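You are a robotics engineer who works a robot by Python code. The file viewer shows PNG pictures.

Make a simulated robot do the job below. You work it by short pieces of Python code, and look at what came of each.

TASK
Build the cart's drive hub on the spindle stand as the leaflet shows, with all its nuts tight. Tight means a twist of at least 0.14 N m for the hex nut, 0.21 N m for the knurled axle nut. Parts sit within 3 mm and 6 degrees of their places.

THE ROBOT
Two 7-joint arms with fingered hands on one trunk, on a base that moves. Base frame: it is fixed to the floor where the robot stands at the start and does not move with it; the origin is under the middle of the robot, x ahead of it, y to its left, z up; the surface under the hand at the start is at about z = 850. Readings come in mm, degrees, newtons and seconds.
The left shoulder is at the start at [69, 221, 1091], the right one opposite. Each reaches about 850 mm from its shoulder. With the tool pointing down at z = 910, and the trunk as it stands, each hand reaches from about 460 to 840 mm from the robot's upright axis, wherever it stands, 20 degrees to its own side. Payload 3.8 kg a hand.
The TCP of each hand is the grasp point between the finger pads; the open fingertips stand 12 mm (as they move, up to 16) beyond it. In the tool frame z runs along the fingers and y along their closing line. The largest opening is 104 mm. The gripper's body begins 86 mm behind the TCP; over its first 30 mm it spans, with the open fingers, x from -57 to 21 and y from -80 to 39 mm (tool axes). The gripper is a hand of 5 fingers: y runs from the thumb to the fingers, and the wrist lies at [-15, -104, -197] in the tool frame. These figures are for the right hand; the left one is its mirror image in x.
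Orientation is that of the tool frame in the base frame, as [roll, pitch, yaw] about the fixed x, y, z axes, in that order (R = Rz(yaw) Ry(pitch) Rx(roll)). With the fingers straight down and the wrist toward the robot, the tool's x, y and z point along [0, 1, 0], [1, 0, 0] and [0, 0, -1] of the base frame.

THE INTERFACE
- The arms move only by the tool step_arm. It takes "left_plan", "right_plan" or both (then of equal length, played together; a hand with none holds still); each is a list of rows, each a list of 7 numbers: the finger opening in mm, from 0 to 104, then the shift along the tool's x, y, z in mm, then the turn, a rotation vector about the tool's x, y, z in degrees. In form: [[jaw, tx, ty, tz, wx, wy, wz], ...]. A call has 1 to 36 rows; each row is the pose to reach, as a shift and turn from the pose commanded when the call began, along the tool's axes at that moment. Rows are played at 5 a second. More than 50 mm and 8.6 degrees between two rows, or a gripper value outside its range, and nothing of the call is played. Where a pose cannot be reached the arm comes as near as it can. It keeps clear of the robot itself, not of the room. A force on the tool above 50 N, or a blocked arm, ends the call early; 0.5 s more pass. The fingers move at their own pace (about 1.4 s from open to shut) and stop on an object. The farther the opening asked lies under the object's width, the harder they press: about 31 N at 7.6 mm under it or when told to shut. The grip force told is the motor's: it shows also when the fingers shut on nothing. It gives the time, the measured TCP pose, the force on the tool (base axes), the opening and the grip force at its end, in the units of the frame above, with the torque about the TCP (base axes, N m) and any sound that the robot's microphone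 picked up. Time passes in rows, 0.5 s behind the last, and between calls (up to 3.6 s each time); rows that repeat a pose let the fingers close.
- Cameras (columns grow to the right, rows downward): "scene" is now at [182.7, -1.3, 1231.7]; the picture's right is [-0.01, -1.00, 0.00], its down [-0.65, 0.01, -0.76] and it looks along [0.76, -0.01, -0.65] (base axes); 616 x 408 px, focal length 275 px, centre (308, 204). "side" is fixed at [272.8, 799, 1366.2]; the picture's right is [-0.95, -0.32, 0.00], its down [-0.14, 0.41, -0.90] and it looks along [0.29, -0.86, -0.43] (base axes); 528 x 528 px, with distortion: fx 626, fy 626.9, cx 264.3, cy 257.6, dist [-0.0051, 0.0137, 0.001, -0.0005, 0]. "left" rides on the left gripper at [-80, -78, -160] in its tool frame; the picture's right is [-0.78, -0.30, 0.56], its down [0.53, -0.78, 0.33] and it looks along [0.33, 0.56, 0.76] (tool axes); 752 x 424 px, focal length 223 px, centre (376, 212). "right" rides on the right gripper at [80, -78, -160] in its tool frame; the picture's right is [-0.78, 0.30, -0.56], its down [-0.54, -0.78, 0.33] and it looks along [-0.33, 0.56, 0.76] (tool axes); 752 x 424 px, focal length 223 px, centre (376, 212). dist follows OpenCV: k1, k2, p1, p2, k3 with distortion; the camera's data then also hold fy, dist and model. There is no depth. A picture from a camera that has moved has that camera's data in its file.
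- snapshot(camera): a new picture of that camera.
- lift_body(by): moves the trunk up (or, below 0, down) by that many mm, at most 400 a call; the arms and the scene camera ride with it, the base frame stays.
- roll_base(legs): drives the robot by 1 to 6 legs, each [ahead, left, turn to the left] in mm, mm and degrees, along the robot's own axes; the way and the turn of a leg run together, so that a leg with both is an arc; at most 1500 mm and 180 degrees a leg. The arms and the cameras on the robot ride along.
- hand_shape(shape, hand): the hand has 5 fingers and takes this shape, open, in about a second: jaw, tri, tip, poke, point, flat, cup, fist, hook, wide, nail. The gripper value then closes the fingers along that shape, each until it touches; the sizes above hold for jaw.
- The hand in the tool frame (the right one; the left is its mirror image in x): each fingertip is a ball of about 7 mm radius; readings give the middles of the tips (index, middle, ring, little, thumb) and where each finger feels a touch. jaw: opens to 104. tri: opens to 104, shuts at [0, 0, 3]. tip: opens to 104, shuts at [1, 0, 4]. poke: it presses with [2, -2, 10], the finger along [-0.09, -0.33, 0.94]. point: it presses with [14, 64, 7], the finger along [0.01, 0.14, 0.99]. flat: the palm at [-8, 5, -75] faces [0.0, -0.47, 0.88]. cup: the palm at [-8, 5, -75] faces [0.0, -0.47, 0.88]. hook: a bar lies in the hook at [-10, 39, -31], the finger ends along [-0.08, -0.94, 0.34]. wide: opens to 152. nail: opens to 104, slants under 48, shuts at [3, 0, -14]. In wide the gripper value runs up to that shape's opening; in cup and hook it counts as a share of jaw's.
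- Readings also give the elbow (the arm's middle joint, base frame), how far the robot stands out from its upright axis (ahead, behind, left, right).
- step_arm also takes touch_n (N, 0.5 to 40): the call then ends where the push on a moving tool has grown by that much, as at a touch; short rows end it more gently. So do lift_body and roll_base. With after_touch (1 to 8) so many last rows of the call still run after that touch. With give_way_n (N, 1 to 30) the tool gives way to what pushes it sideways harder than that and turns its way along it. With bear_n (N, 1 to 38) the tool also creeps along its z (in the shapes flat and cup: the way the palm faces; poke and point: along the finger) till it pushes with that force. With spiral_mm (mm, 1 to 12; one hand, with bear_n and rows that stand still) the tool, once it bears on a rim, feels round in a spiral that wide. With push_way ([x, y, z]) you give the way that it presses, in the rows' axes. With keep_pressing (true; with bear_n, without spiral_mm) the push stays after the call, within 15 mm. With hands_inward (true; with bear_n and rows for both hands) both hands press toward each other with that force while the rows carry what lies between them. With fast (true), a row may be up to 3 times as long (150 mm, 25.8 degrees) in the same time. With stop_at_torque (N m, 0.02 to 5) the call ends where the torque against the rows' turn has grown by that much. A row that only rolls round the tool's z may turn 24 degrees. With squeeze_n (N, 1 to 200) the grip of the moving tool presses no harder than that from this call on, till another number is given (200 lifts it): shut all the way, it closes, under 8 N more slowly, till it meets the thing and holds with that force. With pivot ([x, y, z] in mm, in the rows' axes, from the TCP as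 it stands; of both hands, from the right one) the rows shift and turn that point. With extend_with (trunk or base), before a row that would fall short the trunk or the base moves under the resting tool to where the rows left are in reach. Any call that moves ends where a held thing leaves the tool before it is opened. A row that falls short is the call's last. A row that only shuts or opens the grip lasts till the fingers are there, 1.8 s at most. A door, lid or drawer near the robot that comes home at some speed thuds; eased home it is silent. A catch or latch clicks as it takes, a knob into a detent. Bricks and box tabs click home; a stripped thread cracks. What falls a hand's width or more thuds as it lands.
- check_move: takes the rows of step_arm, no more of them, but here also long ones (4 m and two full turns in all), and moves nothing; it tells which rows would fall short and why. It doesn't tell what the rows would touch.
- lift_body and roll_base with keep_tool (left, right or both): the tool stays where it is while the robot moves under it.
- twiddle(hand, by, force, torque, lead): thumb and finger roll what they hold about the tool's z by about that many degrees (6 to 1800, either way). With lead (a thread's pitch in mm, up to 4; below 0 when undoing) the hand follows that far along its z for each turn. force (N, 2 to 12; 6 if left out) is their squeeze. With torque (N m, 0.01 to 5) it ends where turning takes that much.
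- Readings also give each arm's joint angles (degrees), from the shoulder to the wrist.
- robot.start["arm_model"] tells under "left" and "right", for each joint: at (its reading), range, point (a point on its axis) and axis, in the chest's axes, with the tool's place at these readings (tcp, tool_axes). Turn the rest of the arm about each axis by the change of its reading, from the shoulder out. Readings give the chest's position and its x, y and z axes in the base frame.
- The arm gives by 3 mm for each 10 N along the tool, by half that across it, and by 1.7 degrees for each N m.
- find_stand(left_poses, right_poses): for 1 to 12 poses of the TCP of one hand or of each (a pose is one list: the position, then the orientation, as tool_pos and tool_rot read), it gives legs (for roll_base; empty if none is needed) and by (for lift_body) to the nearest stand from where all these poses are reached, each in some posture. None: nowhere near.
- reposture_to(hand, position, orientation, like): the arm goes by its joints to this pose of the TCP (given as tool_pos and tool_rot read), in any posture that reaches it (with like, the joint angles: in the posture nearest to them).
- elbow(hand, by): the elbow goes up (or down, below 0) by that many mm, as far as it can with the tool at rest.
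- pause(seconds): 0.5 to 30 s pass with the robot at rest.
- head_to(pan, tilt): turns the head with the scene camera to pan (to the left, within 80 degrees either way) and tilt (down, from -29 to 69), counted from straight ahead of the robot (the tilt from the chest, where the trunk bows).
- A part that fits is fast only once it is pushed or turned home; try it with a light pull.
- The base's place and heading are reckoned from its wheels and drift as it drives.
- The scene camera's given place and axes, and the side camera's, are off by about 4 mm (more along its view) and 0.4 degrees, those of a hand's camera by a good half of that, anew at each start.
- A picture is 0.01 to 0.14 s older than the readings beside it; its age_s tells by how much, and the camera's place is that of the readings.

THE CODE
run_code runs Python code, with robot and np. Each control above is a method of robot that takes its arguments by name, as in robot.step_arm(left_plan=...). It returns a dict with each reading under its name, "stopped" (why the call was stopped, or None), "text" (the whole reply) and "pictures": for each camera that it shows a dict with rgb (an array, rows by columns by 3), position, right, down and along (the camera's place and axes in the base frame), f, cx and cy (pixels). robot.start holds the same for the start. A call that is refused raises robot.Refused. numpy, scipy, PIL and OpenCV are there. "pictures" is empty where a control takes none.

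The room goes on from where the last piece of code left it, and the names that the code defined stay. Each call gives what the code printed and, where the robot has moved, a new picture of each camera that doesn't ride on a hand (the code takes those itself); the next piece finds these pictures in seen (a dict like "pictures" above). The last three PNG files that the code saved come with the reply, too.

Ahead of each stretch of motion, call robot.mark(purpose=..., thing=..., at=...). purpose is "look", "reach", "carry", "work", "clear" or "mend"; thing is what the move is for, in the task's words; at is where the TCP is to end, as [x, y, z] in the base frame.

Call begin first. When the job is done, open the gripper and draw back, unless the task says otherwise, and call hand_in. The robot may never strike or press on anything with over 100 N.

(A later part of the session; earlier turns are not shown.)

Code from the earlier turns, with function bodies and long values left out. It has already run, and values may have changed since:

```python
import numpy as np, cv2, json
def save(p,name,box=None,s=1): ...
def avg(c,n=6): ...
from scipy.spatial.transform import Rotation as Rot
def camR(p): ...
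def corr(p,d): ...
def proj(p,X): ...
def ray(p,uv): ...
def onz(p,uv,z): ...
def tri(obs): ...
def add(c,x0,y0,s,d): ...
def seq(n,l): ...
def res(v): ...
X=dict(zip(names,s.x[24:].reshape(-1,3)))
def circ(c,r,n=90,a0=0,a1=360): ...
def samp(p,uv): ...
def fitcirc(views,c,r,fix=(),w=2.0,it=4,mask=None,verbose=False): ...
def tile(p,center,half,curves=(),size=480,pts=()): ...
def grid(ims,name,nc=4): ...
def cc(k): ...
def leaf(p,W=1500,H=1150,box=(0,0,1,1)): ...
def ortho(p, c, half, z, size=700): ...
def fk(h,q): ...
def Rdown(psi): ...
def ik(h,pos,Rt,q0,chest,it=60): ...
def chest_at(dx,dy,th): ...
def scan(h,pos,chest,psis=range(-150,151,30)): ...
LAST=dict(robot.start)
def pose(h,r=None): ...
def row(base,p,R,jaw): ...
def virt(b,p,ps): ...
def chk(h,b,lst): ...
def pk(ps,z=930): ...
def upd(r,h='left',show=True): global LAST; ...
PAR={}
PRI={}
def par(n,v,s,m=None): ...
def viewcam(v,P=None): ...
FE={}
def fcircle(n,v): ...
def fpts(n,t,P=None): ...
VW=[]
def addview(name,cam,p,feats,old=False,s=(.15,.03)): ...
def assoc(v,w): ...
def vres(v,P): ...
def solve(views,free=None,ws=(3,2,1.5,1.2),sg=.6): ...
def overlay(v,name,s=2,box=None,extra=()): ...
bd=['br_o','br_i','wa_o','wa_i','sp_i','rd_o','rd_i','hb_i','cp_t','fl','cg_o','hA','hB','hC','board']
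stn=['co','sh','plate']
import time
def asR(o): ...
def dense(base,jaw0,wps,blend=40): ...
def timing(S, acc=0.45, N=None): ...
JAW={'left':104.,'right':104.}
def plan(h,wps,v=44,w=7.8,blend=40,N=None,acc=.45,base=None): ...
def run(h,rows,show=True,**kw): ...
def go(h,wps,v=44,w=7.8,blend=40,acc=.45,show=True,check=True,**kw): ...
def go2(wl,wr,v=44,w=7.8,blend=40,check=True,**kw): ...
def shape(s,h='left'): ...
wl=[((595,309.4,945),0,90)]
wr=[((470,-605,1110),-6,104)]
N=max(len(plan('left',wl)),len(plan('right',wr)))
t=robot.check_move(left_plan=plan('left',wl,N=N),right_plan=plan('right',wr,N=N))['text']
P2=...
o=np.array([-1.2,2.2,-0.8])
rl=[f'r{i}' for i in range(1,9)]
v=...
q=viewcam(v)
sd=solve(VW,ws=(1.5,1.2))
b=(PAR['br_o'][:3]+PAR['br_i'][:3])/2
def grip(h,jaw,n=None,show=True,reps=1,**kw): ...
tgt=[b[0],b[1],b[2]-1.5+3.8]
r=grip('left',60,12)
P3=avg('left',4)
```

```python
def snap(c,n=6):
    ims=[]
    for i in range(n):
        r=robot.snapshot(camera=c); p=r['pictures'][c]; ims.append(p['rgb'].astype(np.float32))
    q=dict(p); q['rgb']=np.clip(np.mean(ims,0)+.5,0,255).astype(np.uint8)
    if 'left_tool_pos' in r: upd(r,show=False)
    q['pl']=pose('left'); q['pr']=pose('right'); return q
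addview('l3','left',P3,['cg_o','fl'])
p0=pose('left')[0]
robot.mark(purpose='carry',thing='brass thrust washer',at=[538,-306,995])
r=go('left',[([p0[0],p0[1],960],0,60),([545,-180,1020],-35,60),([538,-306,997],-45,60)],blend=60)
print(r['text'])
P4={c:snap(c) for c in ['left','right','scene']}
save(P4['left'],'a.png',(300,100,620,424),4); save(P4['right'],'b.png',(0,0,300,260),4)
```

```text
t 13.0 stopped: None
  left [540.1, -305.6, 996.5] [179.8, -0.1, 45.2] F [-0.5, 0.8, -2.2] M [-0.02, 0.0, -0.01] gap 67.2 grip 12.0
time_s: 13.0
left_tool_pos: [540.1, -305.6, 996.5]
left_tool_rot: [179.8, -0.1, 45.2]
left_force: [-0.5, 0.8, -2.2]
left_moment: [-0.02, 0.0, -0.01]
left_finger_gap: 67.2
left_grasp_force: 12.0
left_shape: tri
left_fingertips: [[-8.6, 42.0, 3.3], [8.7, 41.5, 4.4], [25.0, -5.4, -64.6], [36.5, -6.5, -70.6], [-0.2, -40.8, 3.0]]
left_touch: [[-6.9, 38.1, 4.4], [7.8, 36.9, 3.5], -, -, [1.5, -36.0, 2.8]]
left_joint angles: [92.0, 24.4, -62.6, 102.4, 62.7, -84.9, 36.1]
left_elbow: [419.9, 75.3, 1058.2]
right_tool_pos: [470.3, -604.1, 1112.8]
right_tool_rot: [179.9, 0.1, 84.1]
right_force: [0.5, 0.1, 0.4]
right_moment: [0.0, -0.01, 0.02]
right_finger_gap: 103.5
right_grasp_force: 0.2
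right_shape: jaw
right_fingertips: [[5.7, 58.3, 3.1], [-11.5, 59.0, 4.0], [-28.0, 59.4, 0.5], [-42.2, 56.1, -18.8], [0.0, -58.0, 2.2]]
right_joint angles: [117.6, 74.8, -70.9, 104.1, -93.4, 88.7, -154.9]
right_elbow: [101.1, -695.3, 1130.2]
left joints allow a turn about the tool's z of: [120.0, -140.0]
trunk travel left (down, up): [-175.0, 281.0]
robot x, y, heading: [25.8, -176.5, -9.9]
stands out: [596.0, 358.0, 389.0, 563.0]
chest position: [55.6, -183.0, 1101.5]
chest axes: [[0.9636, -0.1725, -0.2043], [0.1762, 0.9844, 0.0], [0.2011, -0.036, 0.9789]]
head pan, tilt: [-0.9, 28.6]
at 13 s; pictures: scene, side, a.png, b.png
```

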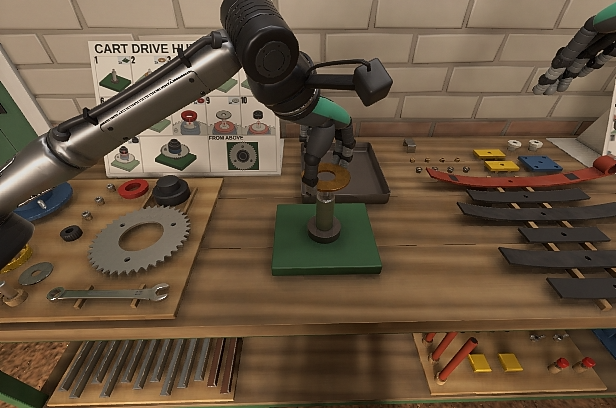

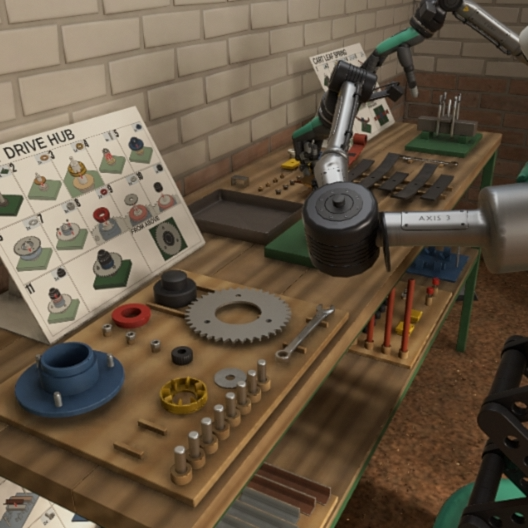

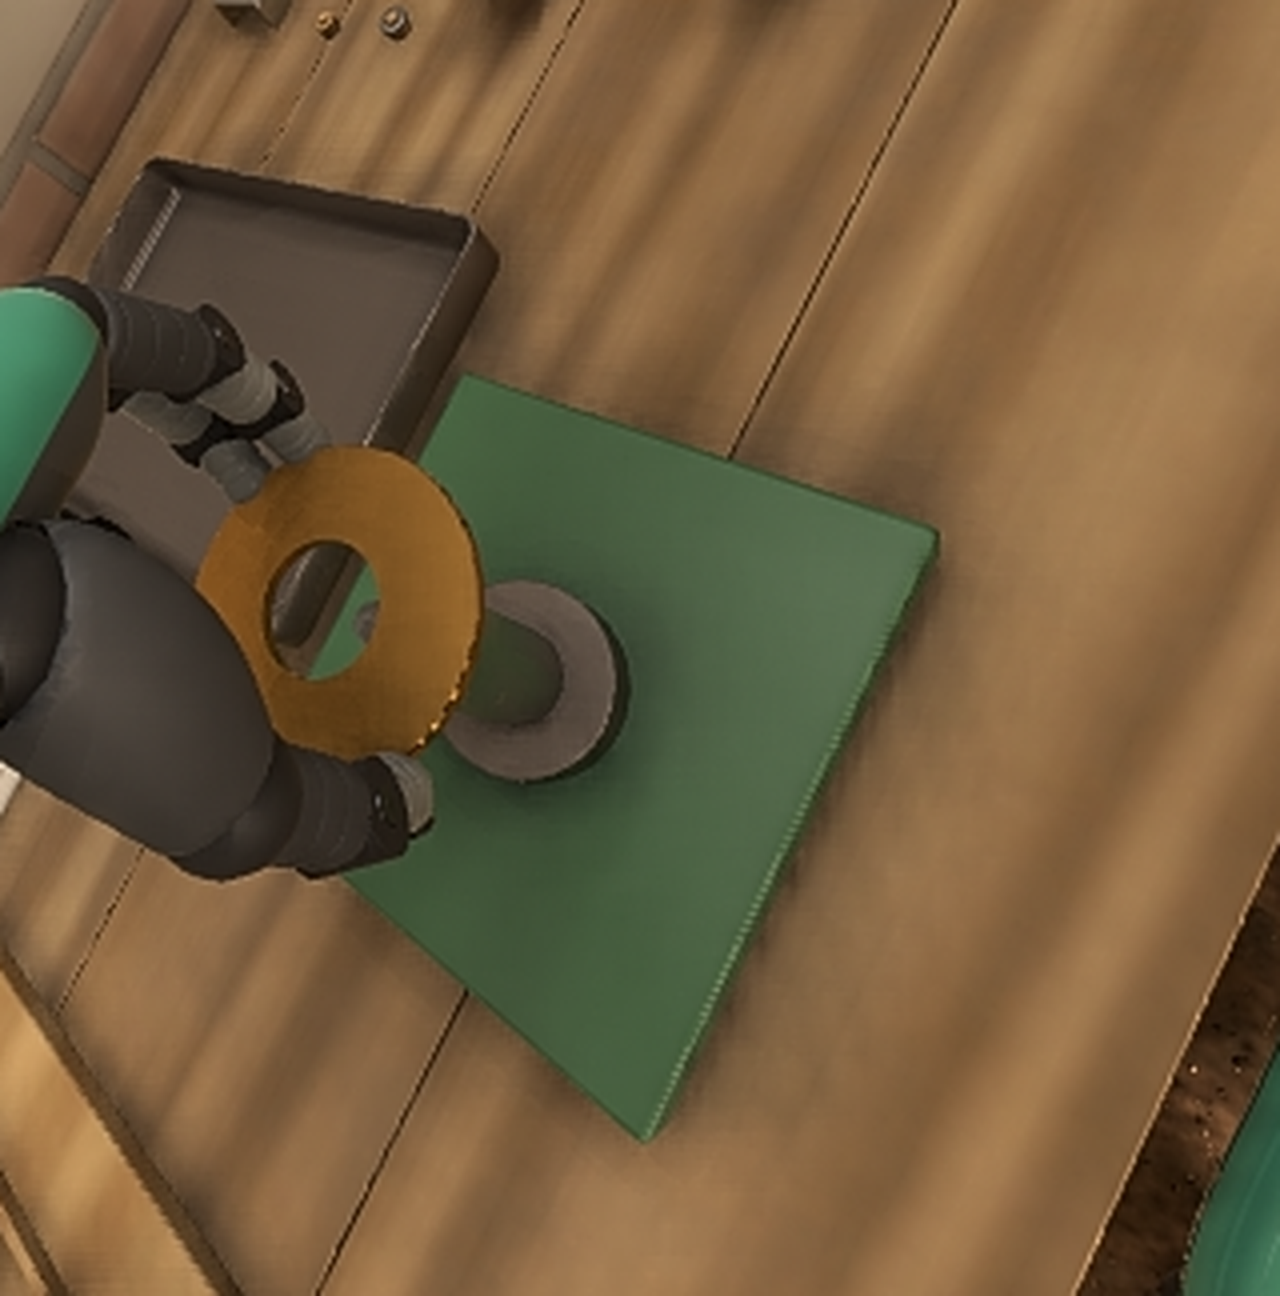

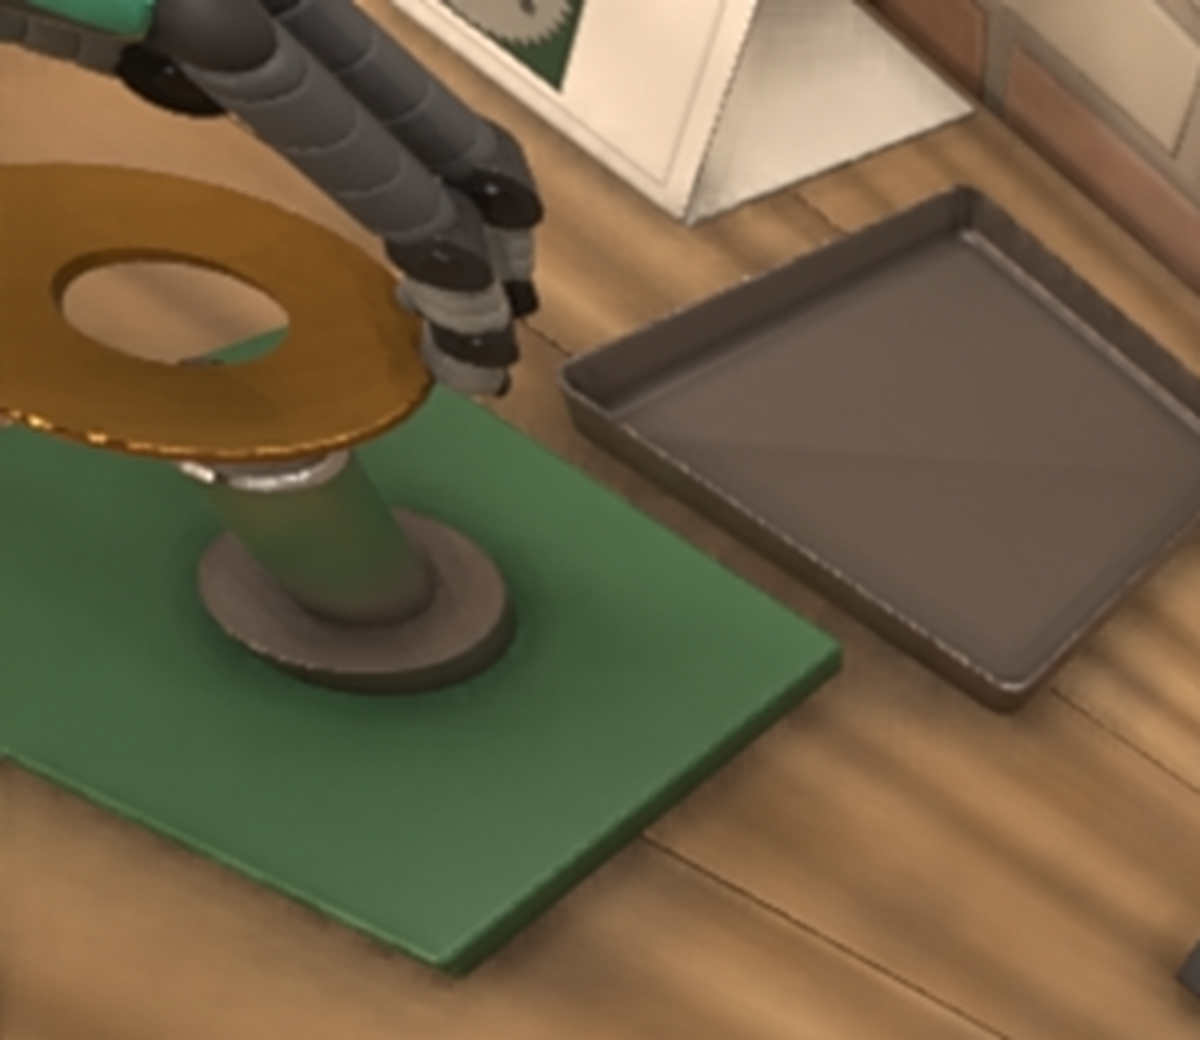

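```python
_fp0=fpts
def fpts(n,t,P=None):
    P=P or PAR; v=P[n]
    if FE[n][0]=='t':
        a=2*np.pi*t; x=v[3]*np.cos(a); y=v[3]*np.sin(a); R=Rot.from_rotvec(np.radians([v[4],v[5],0])).as_matrix()
        return np.stack([x,y,0*x],1)@R.T+v[:3]
    return _fp0(n,t,P)
SIDE={}
_as0=assoc
def assoc(v,w):
    _as0(v,w); q=viewcam(v); out=[]
    for n,t,e,nn in v['obs']:
        if n in SIDE:
            Xs=fpts(n,t); d=Xs-q['position']; d=d[:,:2]/d[:,2:3]*-1; rad=np.stack([np.cos(2*np.pi*t),np.sin(2*np.pi*t)],1)
            ok=SIDE[n]*(d*rad).sum(1)>-.12
            t,e,nn=t[ok],e[ok],nn[ok]
        if len(t)>3: out.append((n,t,e,nn))
    v['obs']=out
def held(n,c,r,side,sr=.15,sz=3,st=3):
    par(n,[*c,r,0,0],[5,5,sz,sr,st,st]); FE[n]=('t',); SIDE[n]=side
def polymask(p,polys,x0=0,y0=0,s=1):
    m=np.zeros(p['rgb'].shape[:2],np.uint8)
    for pl in polys: cv2.fillPoly(m,[np.round(np.array(pl)/s+[x0,y0]).astype(np.int32)],1)
    return m>0
def intool(Xw,ps): return ps[1].T@(np.array(Xw[:3])-ps[0])
def fromtool(x,ps): return ps[0]+ps[1]@np.array(x,float)
pl=P4['left']['pl']; c=fromtool([0,1,2.3],pl)
held('h_o',c,37.8,1); held('h_i',c,15.2,-1)
for n in ['br_o','wa_o','rd_o','kn_o','fl']: SIDE[n]=1
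for n in ['br_i','wa_i','rd_i','sp_i']: SIDE[n]=-1
for n in ['br_o','wa_o','rd_o','kn_o','fl','br_i','wa_i','rd_i','sp_i']: SIDE.pop(n)
a=addview('l4','left',P4['left'],['plate','co']); a['mask']=polymask(P4['left'],[[(0,270),(330,400),(430,440),(495,600),(450,840),(340,900),(0,900)]],300,100,4)
b=addview('r4','right',P4['right'],['plate','co']); b['mask']=polymask(P4['right'],[[(0,0),(550,150),(520,410),(370,440),(420,520),(200,560),(0,440)]],0,0,4)
c_=addview('sc4','scene',P4['scene'],['plate','co','sh','sp_i','hA','hB','hC','wa_o','wa_i','rd_o','rd_i'])
sd=solve(VW,ws=(3,2,1.5,1.2))
for n in ['Dleft','Dright','Dscene','odo','co','sh','plate','cg_o','wa_o']: print(n,PAR[n],sd[n])
for w in VW: r=vres(w,PAR); print(w['name'],len(r),np.round(np.median(abs(r)),2),PAR['e'+w['name']])
def tmpview(v,feats,mask=None): return dict(v,feats=feats,mask=mask)
T=[tmpview(a,['h_o','h_i'],polymask(P4['left'],[[(0,500),(210,580),(280,735),(440,745),(440,900),(0,900)],[(190,420),(340,420),(320,470),(230,520)]],300,100,4)),tmpview(b,['h_o','h_i'],polymask(P4['right'],[[(370,200),(500,200),(500,400),(420,380)]],0,0,4)),tmpview(c_,['h_o','h_i'])]
sd=solve(T,['h_o','h_i'],ws=(3,2,1.5,1.2))
for n in sd: print(n,PAR[n],sd[n],intool(PAR[n],pl))
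grid([overlay(dict(T[0],feats=['h_o','h_i','co']),None,6,(340,200,470,330)),overlay(dict(T[1],feats=['h_o','h_i','co']),None,780/160,(0,30,160,190))],'a.png')
```

```text
Dleft [-0.56 -0.05 -2.06 -0.06 -0.15 -0.05] [0.89 0.77 1.07 0.05 0.05 0.05]
Dright [ 0.24 -0.91  3.59 -0.03  0.22  0.07] [1.   0.97 1.24 0.07 0.09 0.06]
Dscene [ 1.13 -1.76 -3.92 -0.09 -0.05 -0.13] [0.67 1.07 0.94 0.07 0.06 0.05]
odo [-1.19  3.71 -0.07] [0.34 0.53 0.04]
co [ 539.51 -307.4   889.28   29.78] [0.74 0.76 1.29 0.06]
sh [ 539.8  -307.23  955.26   14.84] [0.76 0.76 1.28 0.1 ]
plate [ 539.54 -307.43  872.66   -9.37   79.25   89.48] [0.75 0.75 1.29 0.08 0.12 0.12]
cg_o [584.03 225.22 874.48  27.49] [0.72 0.76 1.28 0.07]
wa_o [544.01 166.24 864.1   21.67] [0.67 0.73 1.27 0.06]
sc0 441 0.2 [ 0.06 -0.03 -0.    0.01  0.02  0.01]
si0 555 0.19 [-0.01 -0.   -0.    0.   -0.   -0.  ]
l0 428 0.19 [-0.08  0.04  0.08 -0.02 -0.04  0.  ]
r0 423 0.24 [-0.02  0.1   0.04 -0.04  0.01 -0.03]
sc1 358 0.2 [-0.02  0.03 -0.01 -0.01 -0.01 -0.  ]
l1 339 0.23 [ 0.02 -0.09 -0.    0.03  0.01 -0.02]
r1 332 0.21 [ 0.04 -0.12 -0.02  0.03  0.    0.04]
l2 548 0.2 [ 0.22  0.09 -0.21 -0.01  0.05  0.02]
r2 159 0.2 [-0.    0.01 -0.    0.   -0.   -0.  ]
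sc2 366 0.21 [-0.02  0.02  0.01 -0.01 -0.   -0.01]
l3 139 0.2 [-0.21 -0.05  0.14 -0.   -0.03 -0.01]
l4 92 0.22 [ 0.05 -0.01 -0.    0.    0.01 -0.  ]
r4 98 0.2 [-0.02  0.01 -0.01 -0.   -0.01 -0.  ]
sc4 276 0.17 [-0.01 -0.02 -0.    0.   -0.01 -0.  ]
h_o [ 543.64 -306.56  994.44   37.8    -0.55    0.24] [0.64 0.35 0.59 0.15 0.78 1.41] [1.81 3.18 2.07]
h_i [ 543.24 -306.58  994.8    15.27   -0.74    0.95] [0.27 0.24 0.43 0.12 1.72 1.9 ] [1.51 2.91 1.72]
at 13 s; pictures: a.png
```

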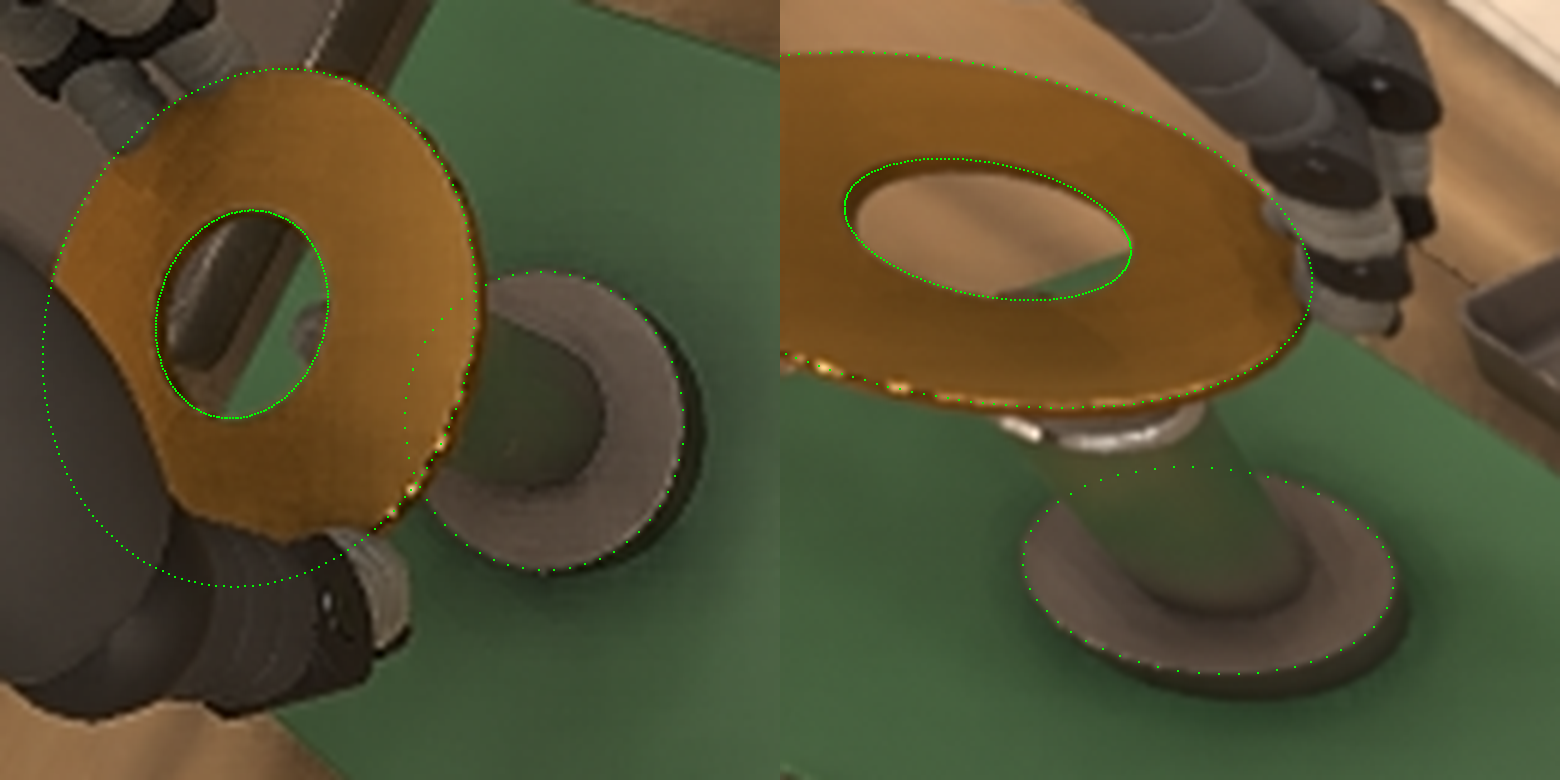

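```python
import re
def cmdpose(h,n=6):
    tips=np.array(LAST[h+'_fingertips']); p0,R0=pose(h); est=[];Rs=[]; rng=np.random.default_rng(0)
    for i in range(n):
        d=rng.uniform(-.5,.5,3); t=robot.check_move(**{h+'_plan':[[JAW[h],*map(float,d),0,0,0]]})['text']
        W=np.array(json.loads(re.search(r'\(base frame\): (\[\[.*?\]\])',t).group(1))); est.append(W-R0@d)
    W=np.mean(est,0); rr,_=Rot.align_vectors(W-W.mean(0),tips-tips.mean(0)); R=rr.as_matrix()
    return W.mean(0)-R@tips.mean(0),R
cp=cmdpose('left'); print('cmd',cp[0],Rot.from_matrix(cp[1]).as_euler('xyz',degrees=True),'meas',pose('left')[0])
c=fromtool([0,1.0,2.0],pl)
for n in('h_o','h_i'): PRI[n][0][:3]=c; PRI[n][1][:3]=[.5,.5,1.2]
sd=solve(VW+T,ws=(1.5,1.2))
for n in ['Dleft','Dright','Dscene','odo','co','sh','plate','cg_o','wa_o','h_o','h_i']: print(n,PAR[n],sd[n])
off=intool((PAR['h_i'][:3]*2+PAR['h_o'][:3])/3,pl); print(off)
def spindle(): return (PAR['co'][:2]+PAR['sh'][:2]+PAR['plate'][:2])/3
S=spindle(); R=Rdown(-45); tg=np.r_[S,963]-R@off; print(S,tg)
robot.mark(purpose='carry',thing='brass thrust washer onto the spindle',at=[tg[0],tg[1],896])
r=go('left',[([tg[0],tg[1],985],-45,60),(tg,-45,60)],v=12,blend=10)
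cp=cmdpose('left'); print('cmd',cp[0],Rot.from_matrix(cp[1]).as_euler('xyz',degrees=True))
P5={c:snap(c) for c in ['left','right','scene']}; print(pose('left')[0])
grid([tile(viewcam(dict(name='x',cam=c,p=P5[c],old=False)),[*S,957],45,[circ(fromtool(off,pose('left')),15.2),circ([*S,955.3],14.8)],600) for c in P5],'a.png')
```

```text
cmd [ 540.51 -305.33  996.43] [179.97  -0.11  44.98] meas [ 540.1 -305.6  996.5]
Dleft [ 0.74  0.43 -2.86 -0.06 -0.16 -0.  ] [0.56 0.45 0.66 0.04 0.05 0.04]
Dright [-1.23  0.06  2.28 -0.08  0.34  0.08] [0.71 0.65 0.77 0.06 0.08 0.05]
Dscene [ 1.   -1.06 -4.54 -0.12 -0.01 -0.12] [0.5  0.79 0.62 0.07 0.05 0.04]
odo [-0.98  3.49 -0.07] [0.32 0.51 0.04]
co [ 537.76 -307.33  889.58   29.73] [0.42 0.39 0.77 0.06]
sh [ 538.07 -307.11  955.59   14.89] [0.43 0.4  0.77 0.09]
plate [ 537.79 -307.36  872.99   -9.41   79.11   89.31] [0.43 0.39 0.78 0.07 0.11 0.1 ]
cg_o [582.65 224.32 874.62  27.44] [0.44 0.41 0.82 0.06]
wa_o [542.67 165.48 864.29  21.62] [0.41 0.39 0.8  0.05]
h_o [ 541.06 -306.22  994.46   37.81   -0.87   -0.96] [0.42 0.38 0.8  0.14 0.77 1.28]
h_i [ 541.22 -306.47  995.03   15.24   -0.77    1.59] [0.38 0.36 0.78 0.12 1.73 1.84]
[0.19 1.3  1.66]
[ 537.87 -307.27] [ 536.81 -306.48  964.66]
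t 15.1 stopped: None
  left [537.1, -305.7, 965.8] [179.7, 0.0, 45.2] F [-0.6, -0.4, -1.4] M [0.03, 0.01, -0.03] gap 67.2 grip 11.5
cmd [ 537.22 -306.23  964.61] [-179.85   -0.02   44.79]
[ 537.1 -305.7  965.8]
at 15 s; pictures: scene, side, a.png
```

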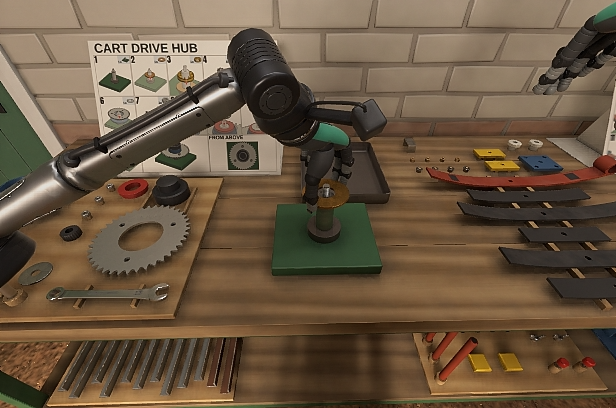

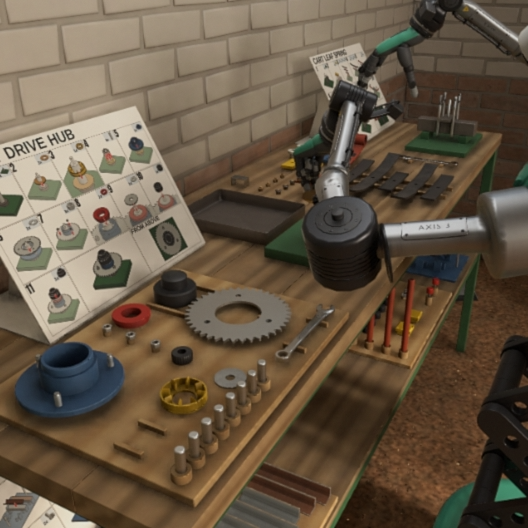

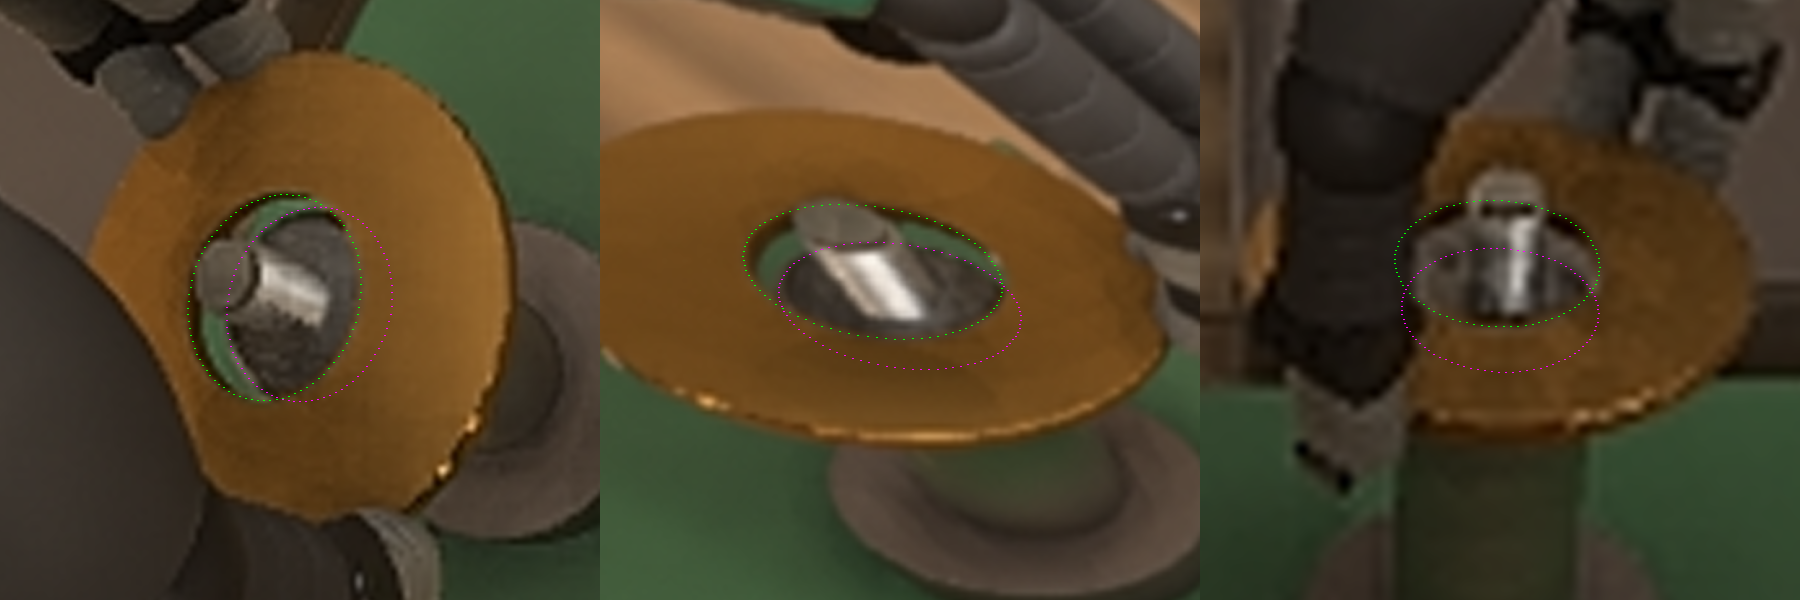

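```python
def cmdpose(h,n=12,L=90):
    tips=np.array(LAST[h+'_fingertips']); rng=np.random.default_rng(1); A=[];B=[]
    for i in range(n):
        d=np.zeros(3); d[i%3]=L*(1 if (i//3)%2 else -1); d+=rng.uniform(-.5,.5,3)
        t=robot.check_move(**{h+'_plan':[[JAW[h],*map(float,d),0,0,0]]})['text']
        A.append(tips+d); B.append(np.array(json.loads(re.search(r'\(base frame\): (\[\[.*?\]\])',t).group(1))))
    A=np.concatenate(A);B=np.concatenate(B); R=Rot.align_vectors(B-B.mean(0),A-A.mean(0))[0].as_matrix()
    e=B-B.mean(0)-(A-A.mean(0))@R.T
    if abs(e).max()>1.2: print('cmdpose residual',abs(e).max())
    return B.mean(0)-R@A.mean(0),R
t0=time.time(); cp=cmdpose('left'); print(time.time()-t0,cp[0],Rot.from_matrix(cp[1]).as_euler('xyz',degrees=True))
def go(h,wps,v=44,w=7.8,blend=40,acc=.45,show=True,check=True,hold=0,**kw):
    rows=plan(h,wps,v,w,blend,acc=acc,base=cmdpose(h)); rows+=[rows[-1]]*hold
    if check:
        t=robot.check_move(**{h+'_plan':rows})['text']
        if not t.startswith('every row'): raise RuntimeError(t)
    r=run(h,rows,show,**kw); extra(r); return r
def extra(r):
    for l in r['text'].split('\n'):
        if not re.match(r'(time_s|left_|right_|left joints|right joints|trunk travel|robot x|stands out|chest |head pan)',l): print('  >>',l)
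tg=np.r_[S,892.6]-R@off+[0,-.4,0]
r=go('left',[([tg[0],tg[1],962],-45,60),([tg[0],tg[1],892.5],-45,60)],v=5,blend=1,touch_n=5)
print(r['left_fingertips'],r.get('left_touch'))
P6={c:snap(c) for c in ['left','right','scene']}
def cv(c,p): return viewcam(dict(name='x',cam=c,p=p,old=False))
grid([tile(cv(c,P6[c]),[*S,920],70,[circ(fromtool(off,pose('left')),37.8)],600) for c in P6],'a.png')
```

```text
2.23294997215271 [ 537.43 -306.27  964.65] [-179.98   -0.09   45.  ]
t 18.8 stopped: None
  left [536.2, -307.2, 895.3] [179.7, 0.0, 45.3] F [1.1, -0.5, 2.9] M [0.05, 0.06, 0.0] gap 67.1 grip 12.1
[[-8.6, 42.0, 3.3], [8.7, 41.5, 4.4], [25.0, -5.4, -64.6], [36.5, -6.5, -70.6], [-0.2, -40.8, 3.0]] [[-6.8, 37.8, 4.2], [9.0, 36.6, 3.8], None, None, [1.4, -35.7, 2.7]]
at 19 s; pictures: scene, side, a.png
```

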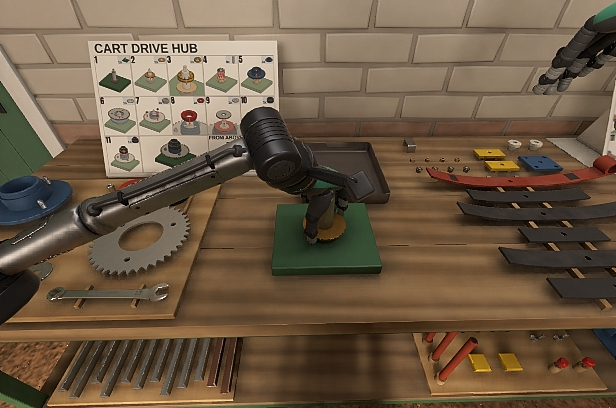

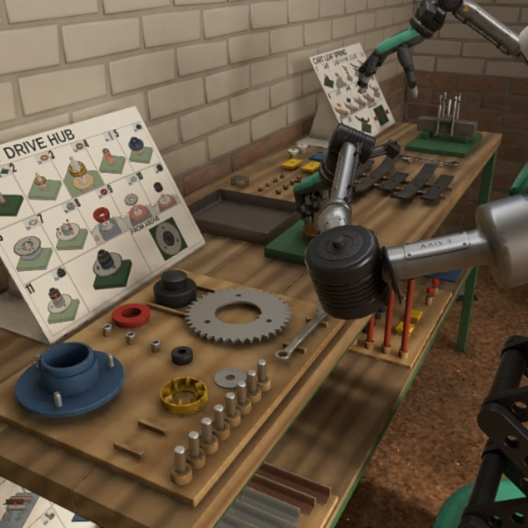

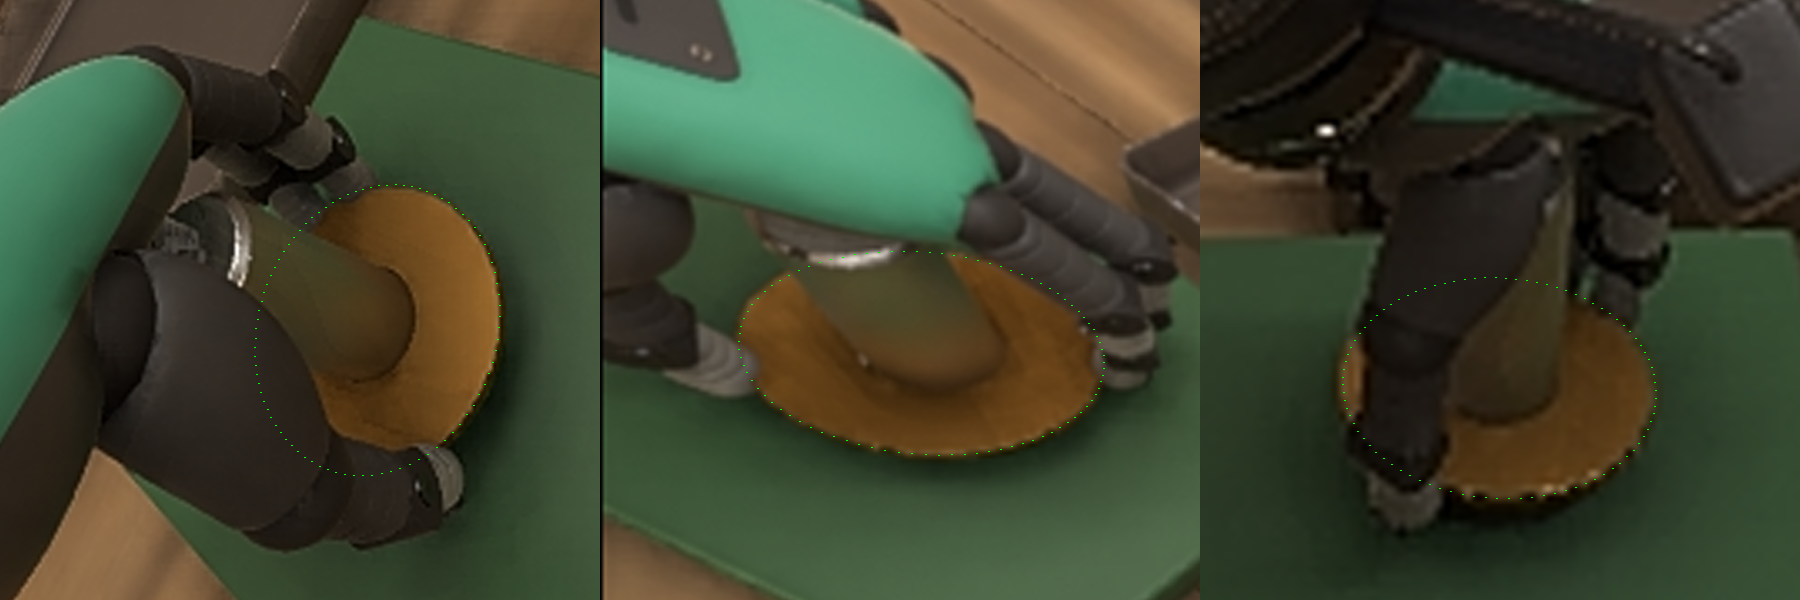

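```python
def leave(h,jaw,wps,v=44,w=7.8,blend=40,acc=.45,show=True,**kw):
    base=cmdpose(h); JAW[h]=jaw
    rows=[[jaw,0,0,0,0,0,0]]+plan(h,wps,v,w,blend,acc=acc,base=base)
    t=robot.check_move(**{h+'_plan':rows})['text']
    if not t.startswith('every row'): raise RuntimeError(t)
    r=run(h,rows,show,**kw); extra(r); return r
p0=pose('left')[0]; cg=PAR['cg_o'][:3]
robot.mark(purpose='clear',thing='brass thrust washer, on to the roller cage',at=[cg[0]-1,cg[1],915])
r=leave('left',84,[([p0[0],p0[1],1020],-45,84,25),([560,-150,1015],-32,80,80),([cg[0]-1,cg[1],960],0,76,50),([cg[0]-1,cg[1],912],0,76)])
print(r['left_fingertips'])
P7={c:snap(c) for c in ['left','right','scene']}
save(P7['left'],'a.png',(300,100,620,424),4)
for n,z,rr in [('bw_o',893.2,37.8)]: fcircle(n,[*S,z,rr]); SIDE[n]=1
a=addview('l7','left',P7['left'],['cg_o','wa_o','wa_i','kn_o']); addview('r7','right',P7['right'],['plate','bw_o','sh']); addview('sc7','scene',P7['scene'],['plate','bw_o','sh','sp_i'])
ALL=lambda: VW+T
sd=solve(ALL(),ws=(2,1.2))
for n in ['Dleft','co','sh','cg_o','bw_o','el7']: print(n,PAR[n],sd[n])
```

```text
t 24.7 stopped: None
  left [580.9, 222.5, 911.5] [179.8, 0.1, 89.9] F [-0.8, -0.5, 0.9] M [0.02, 0.01, 0.02] gap 76.4 grip 0.1
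[[-7.5, 45.8, 3.8], [9.2, 44.6, 3.8], [24.9, -6.0, -55.3], [35.7, -7.8, -62.8], [0.4, -46.1, 2.9]]
Dleft [ 0.88  0.2  -2.91 -0.07 -0.14  0.03] [0.56 0.44 0.65 0.04 0.05 0.04]
co [ 537.51 -307.48  889.47   29.72] [0.41 0.38 0.77 0.06]
sh [ 537.79 -307.22  955.54   14.91] [0.41 0.39 0.76 0.07]
cg_o [582.45 224.09 874.63  27.44] [0.42 0.4  0.8  0.06]
bw_o [ 537.68 -307.64  893.52   37.86] [0.48 0.48 0.97 0.18]
el7 [-0.08 -0.29  0.09  0.04 -0.02 -0.01] [0.12 0.12 0.14 0.03 0.03 0.03]
at 25 s; pictures: scene, side, a.png
```

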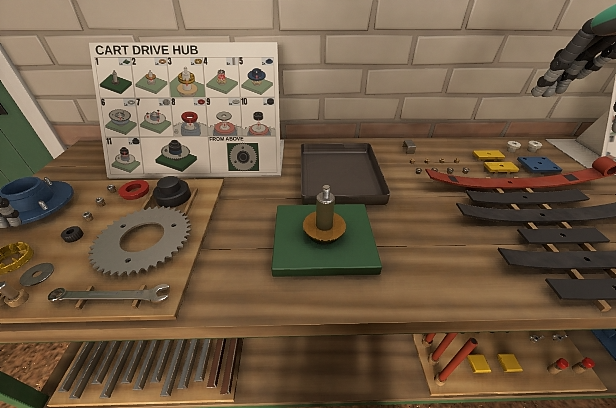

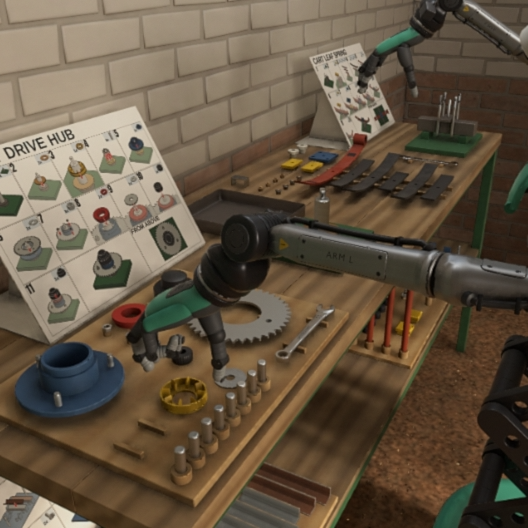

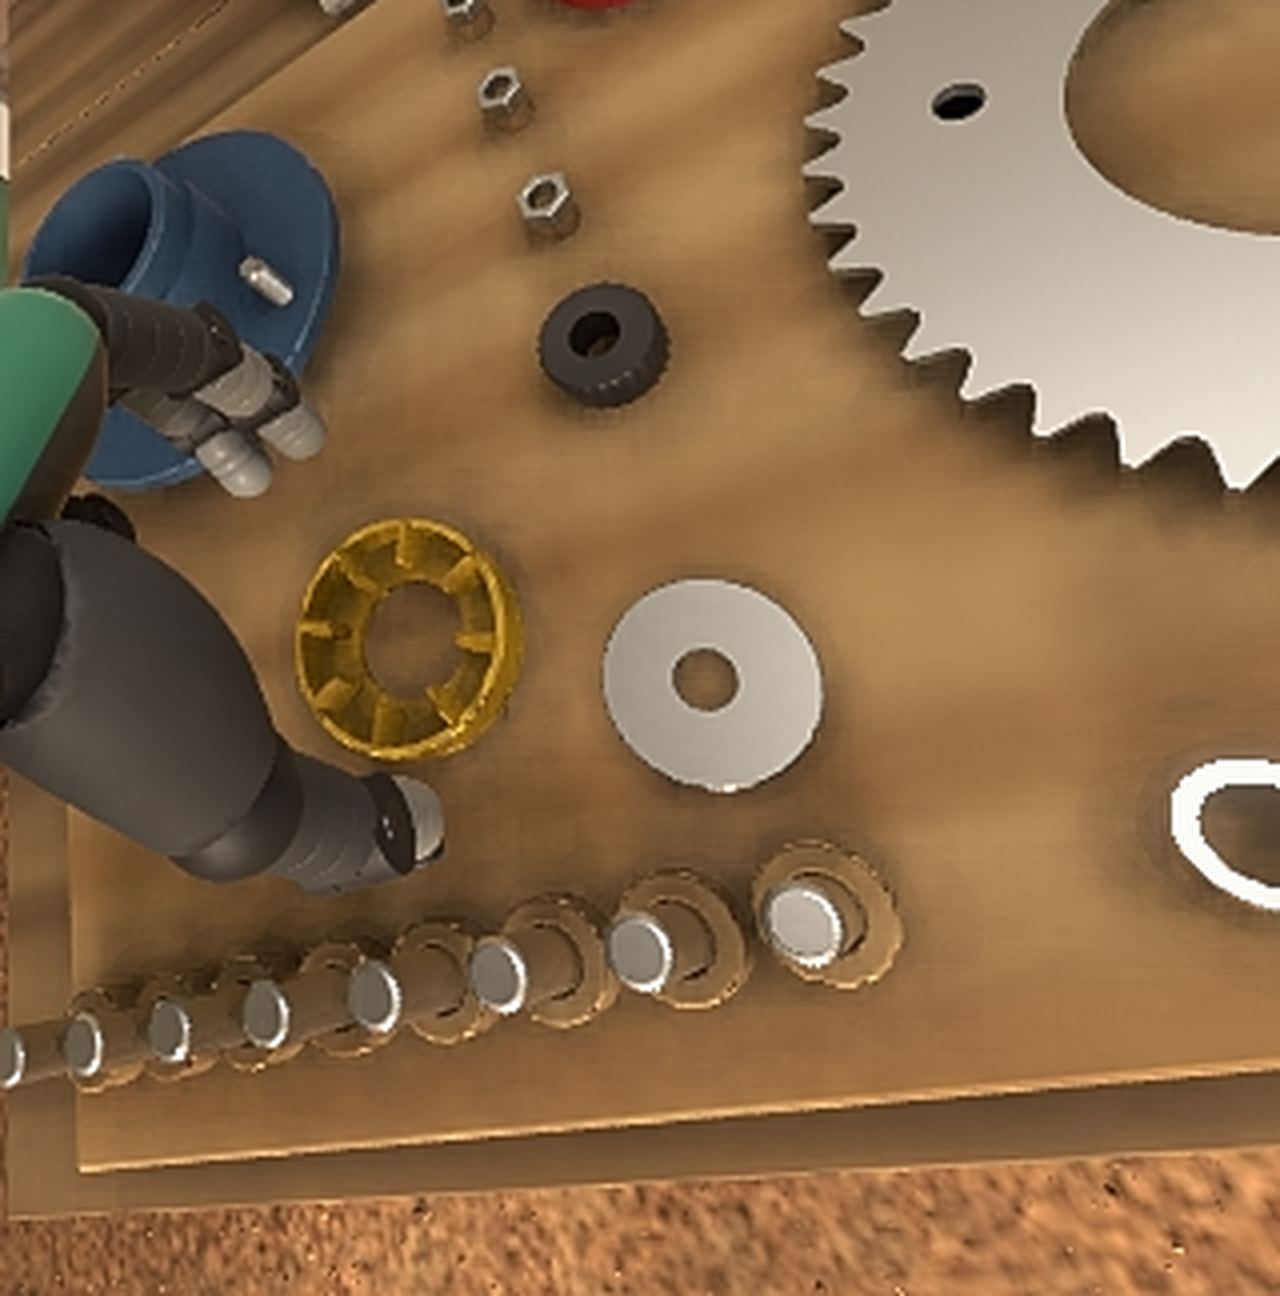

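```python
def cbase(h,comp):
    p,R=cmdpose(h); m=pose(h)[0]; print('  meas-cmd',m-p)
    if comp: p=np.r_[m[:2],p[2]]
    return p,R
def go(h,wps,v=44,w=7.8,blend=40,acc=.45,show=True,check=True,hold=0,comp=False,then=None,**kw):
    rows=plan(h,wps,v,w,blend,acc=acc,base=cbase(h,comp)); rows+=[rows[-1]]*hold
    if then is not None: rows+=[[then]+rows[-1][1:]]
    if check:
        t=robot.check_move(**{h+'_plan':rows})['text']
        if not t.startswith('every row'): raise RuntimeError(t)
    r=run(h,rows,show,**kw); extra(r); return r
q=viewcam(a); cgx=fitcirc([q],PAR['cg_o'][:3],27.44,fix=(2,3),verbose=True)
tg=[cgx[0]-.8,cgx[1],875.2]
robot.mark(purpose='reach',thing='roller cage',at=tg)
r=go('left',[([tg[0],tg[1],895],0,76),(tg,0,76)],v=20,blend=10,comp=True)
r=grip('left',44,8)
P8=snap('left'); save(P8,'a.png',(300,150,500,350),5)
```

```text
[582.32 224.02 874.63  27.44] 81 0.19230367311565005
cmdpose residual 1.2725794345641823
  meas-cmd [-0.17 -1.71  0.32]
t 26.0 stopped: None
  left [582.0, 224.7, 876.5] [-179.9, -0.1, 89.7] F [-0.1, 0.7, 0.3] M [-0.02, -0.01, 0.03] gap 76.4 grip 0.0
t 27.3 stopped: None
  left [582.1, 224.8, 876.7] [-179.9, -0.1, 89.7] F [0.2, -0.6, -0.7] M [-0.01, 0.04, -0.02] gap 52.6 grip 7.9
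  tips [[-8.9, 33.0, 4.0], [8.5, 33.0, 3.4], [24.3, -7.0, -59.9], [36.5, -8.0, -65.7], [-0.6, -34.5, 2.7]] ['left_touch: [[-8.7, 28.4, 3.8], [8.5, 28.4, 4.0], -, -, [-1.3, -29.9, 3.0]]']
at 27 s; pictures: scene, side, a.png
```

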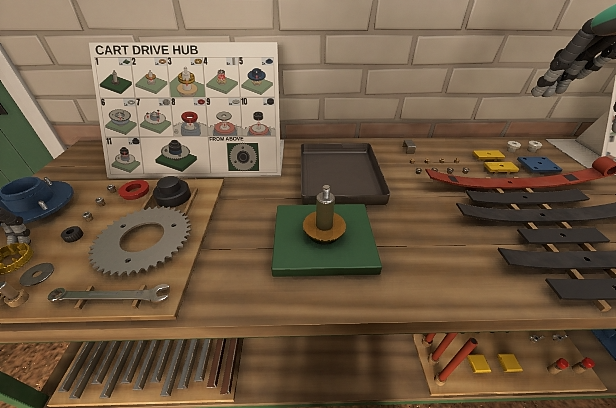

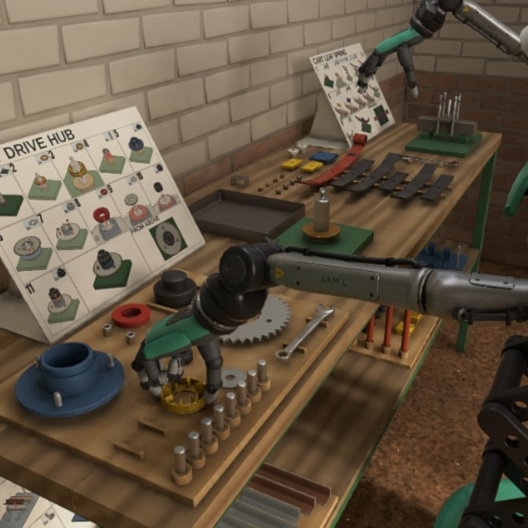

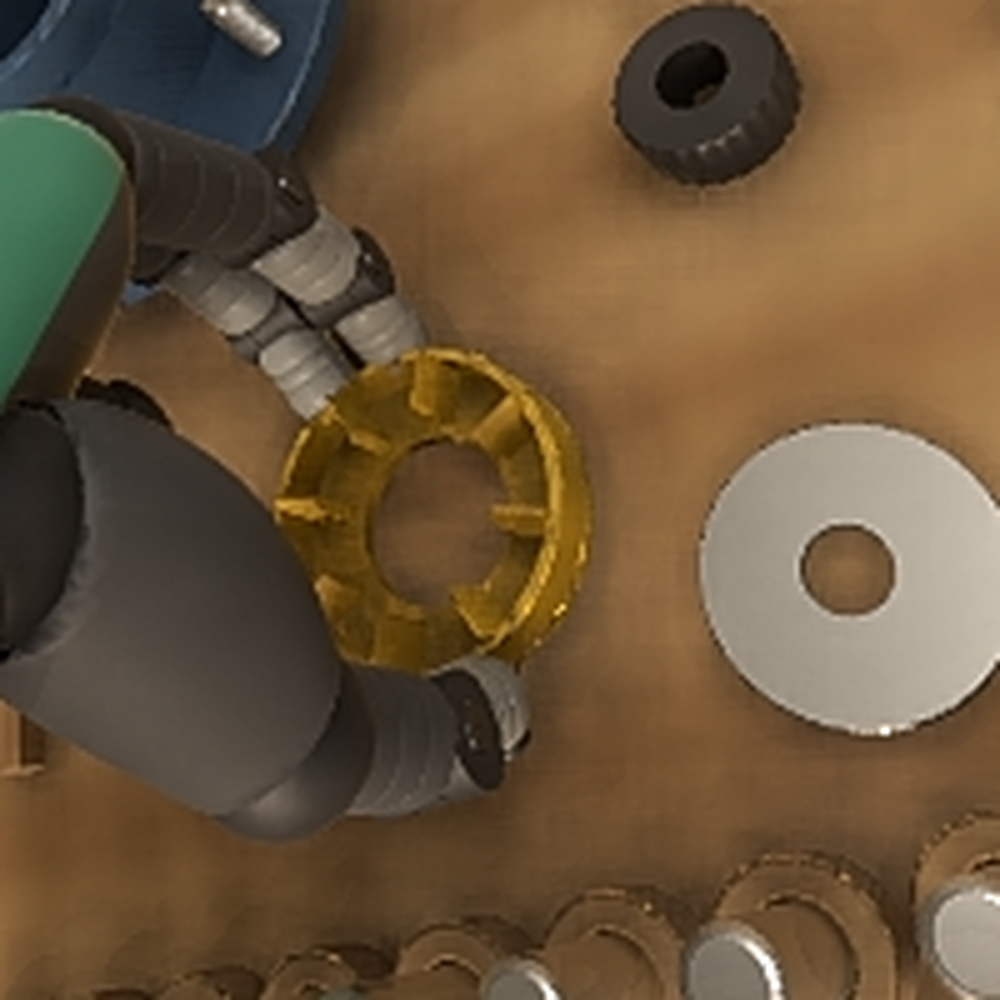

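```python
p0=pose('left')[0]; S=spindle(); print(S)
robot.mark(purpose='carry',thing='roller cage',at=[S[0],S[1],1000])
r=go('left',[([p0[0],p0[1],960],0,44),([545,-180,1025],-35,44),([S[0],S[1],1000],-45,44)],blend=60)
print(r['left_fingertips'],r.get('left_touch'))
P9={c:snap(c) for c in ['left','right','scene']}; pl=pose('left')
c=fromtool([-.2,-.3,2],pl); held('g_t',c,27.44,0); SIDE.pop('g_t'); held('g_h',c-[0,0,11],15.2,-1); SIDE.pop('g_h')
T9=[dict(name='x',cam=k,p=P9[k],old=False,feats=['g_t','g_h']) for k in P9]
sd=solve(T9,['g_t','g_h'],ws=(2,1.5,1.2))
for n in sd: print(n,PAR[n],sd[n],intool(PAR[n],pl))
tt=np.linspace(0,1,70)
grid([tile(cv(k,P9[k]),c,50,[fpts('g_t',tt),fpts('g_h',tt)],600) for k in P9],'a.png')
```

```text
[ 537.6 -307.4]
cmdpose residual 1.2016479797135773
  meas-cmd [ 0.7  -1.53  1.27]
t 31.2 stopped: None
  left [536.4, -308.1, 1000.0] [-180.0, -0.1, 45.0] F [0.2, 0.3, -0.5] M [0.01, -0.01, 0.0] gap 52.8 grip 8.2
[[-8.9, 33.0, 4.0], [9.1, 31.3, 3.6], [24.8, -4.1, -66.6], [36.3, -5.9, -70.8], [-0.6, -36.1, 2.7]] [[-7.5, 28.1, 4.3], [8.2, 27.4, 4.2], None, None, [-1.2, -29.9, 2.7]]
g_t [ 535.69 -307.9   998.36   27.53    0.89   -3.7 ] [0.21 0.13 0.32 0.09 0.69 0.64] [-0.36 -0.64  1.64]
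g_h [ 535.78 -307.92  987.16   15.29   -0.35   -2.26] [0.2  0.21 0.31 0.1  1.09 1.01] [-0.33 -0.57 12.84]
at 31 s; pictures: scene, side, a.png
```

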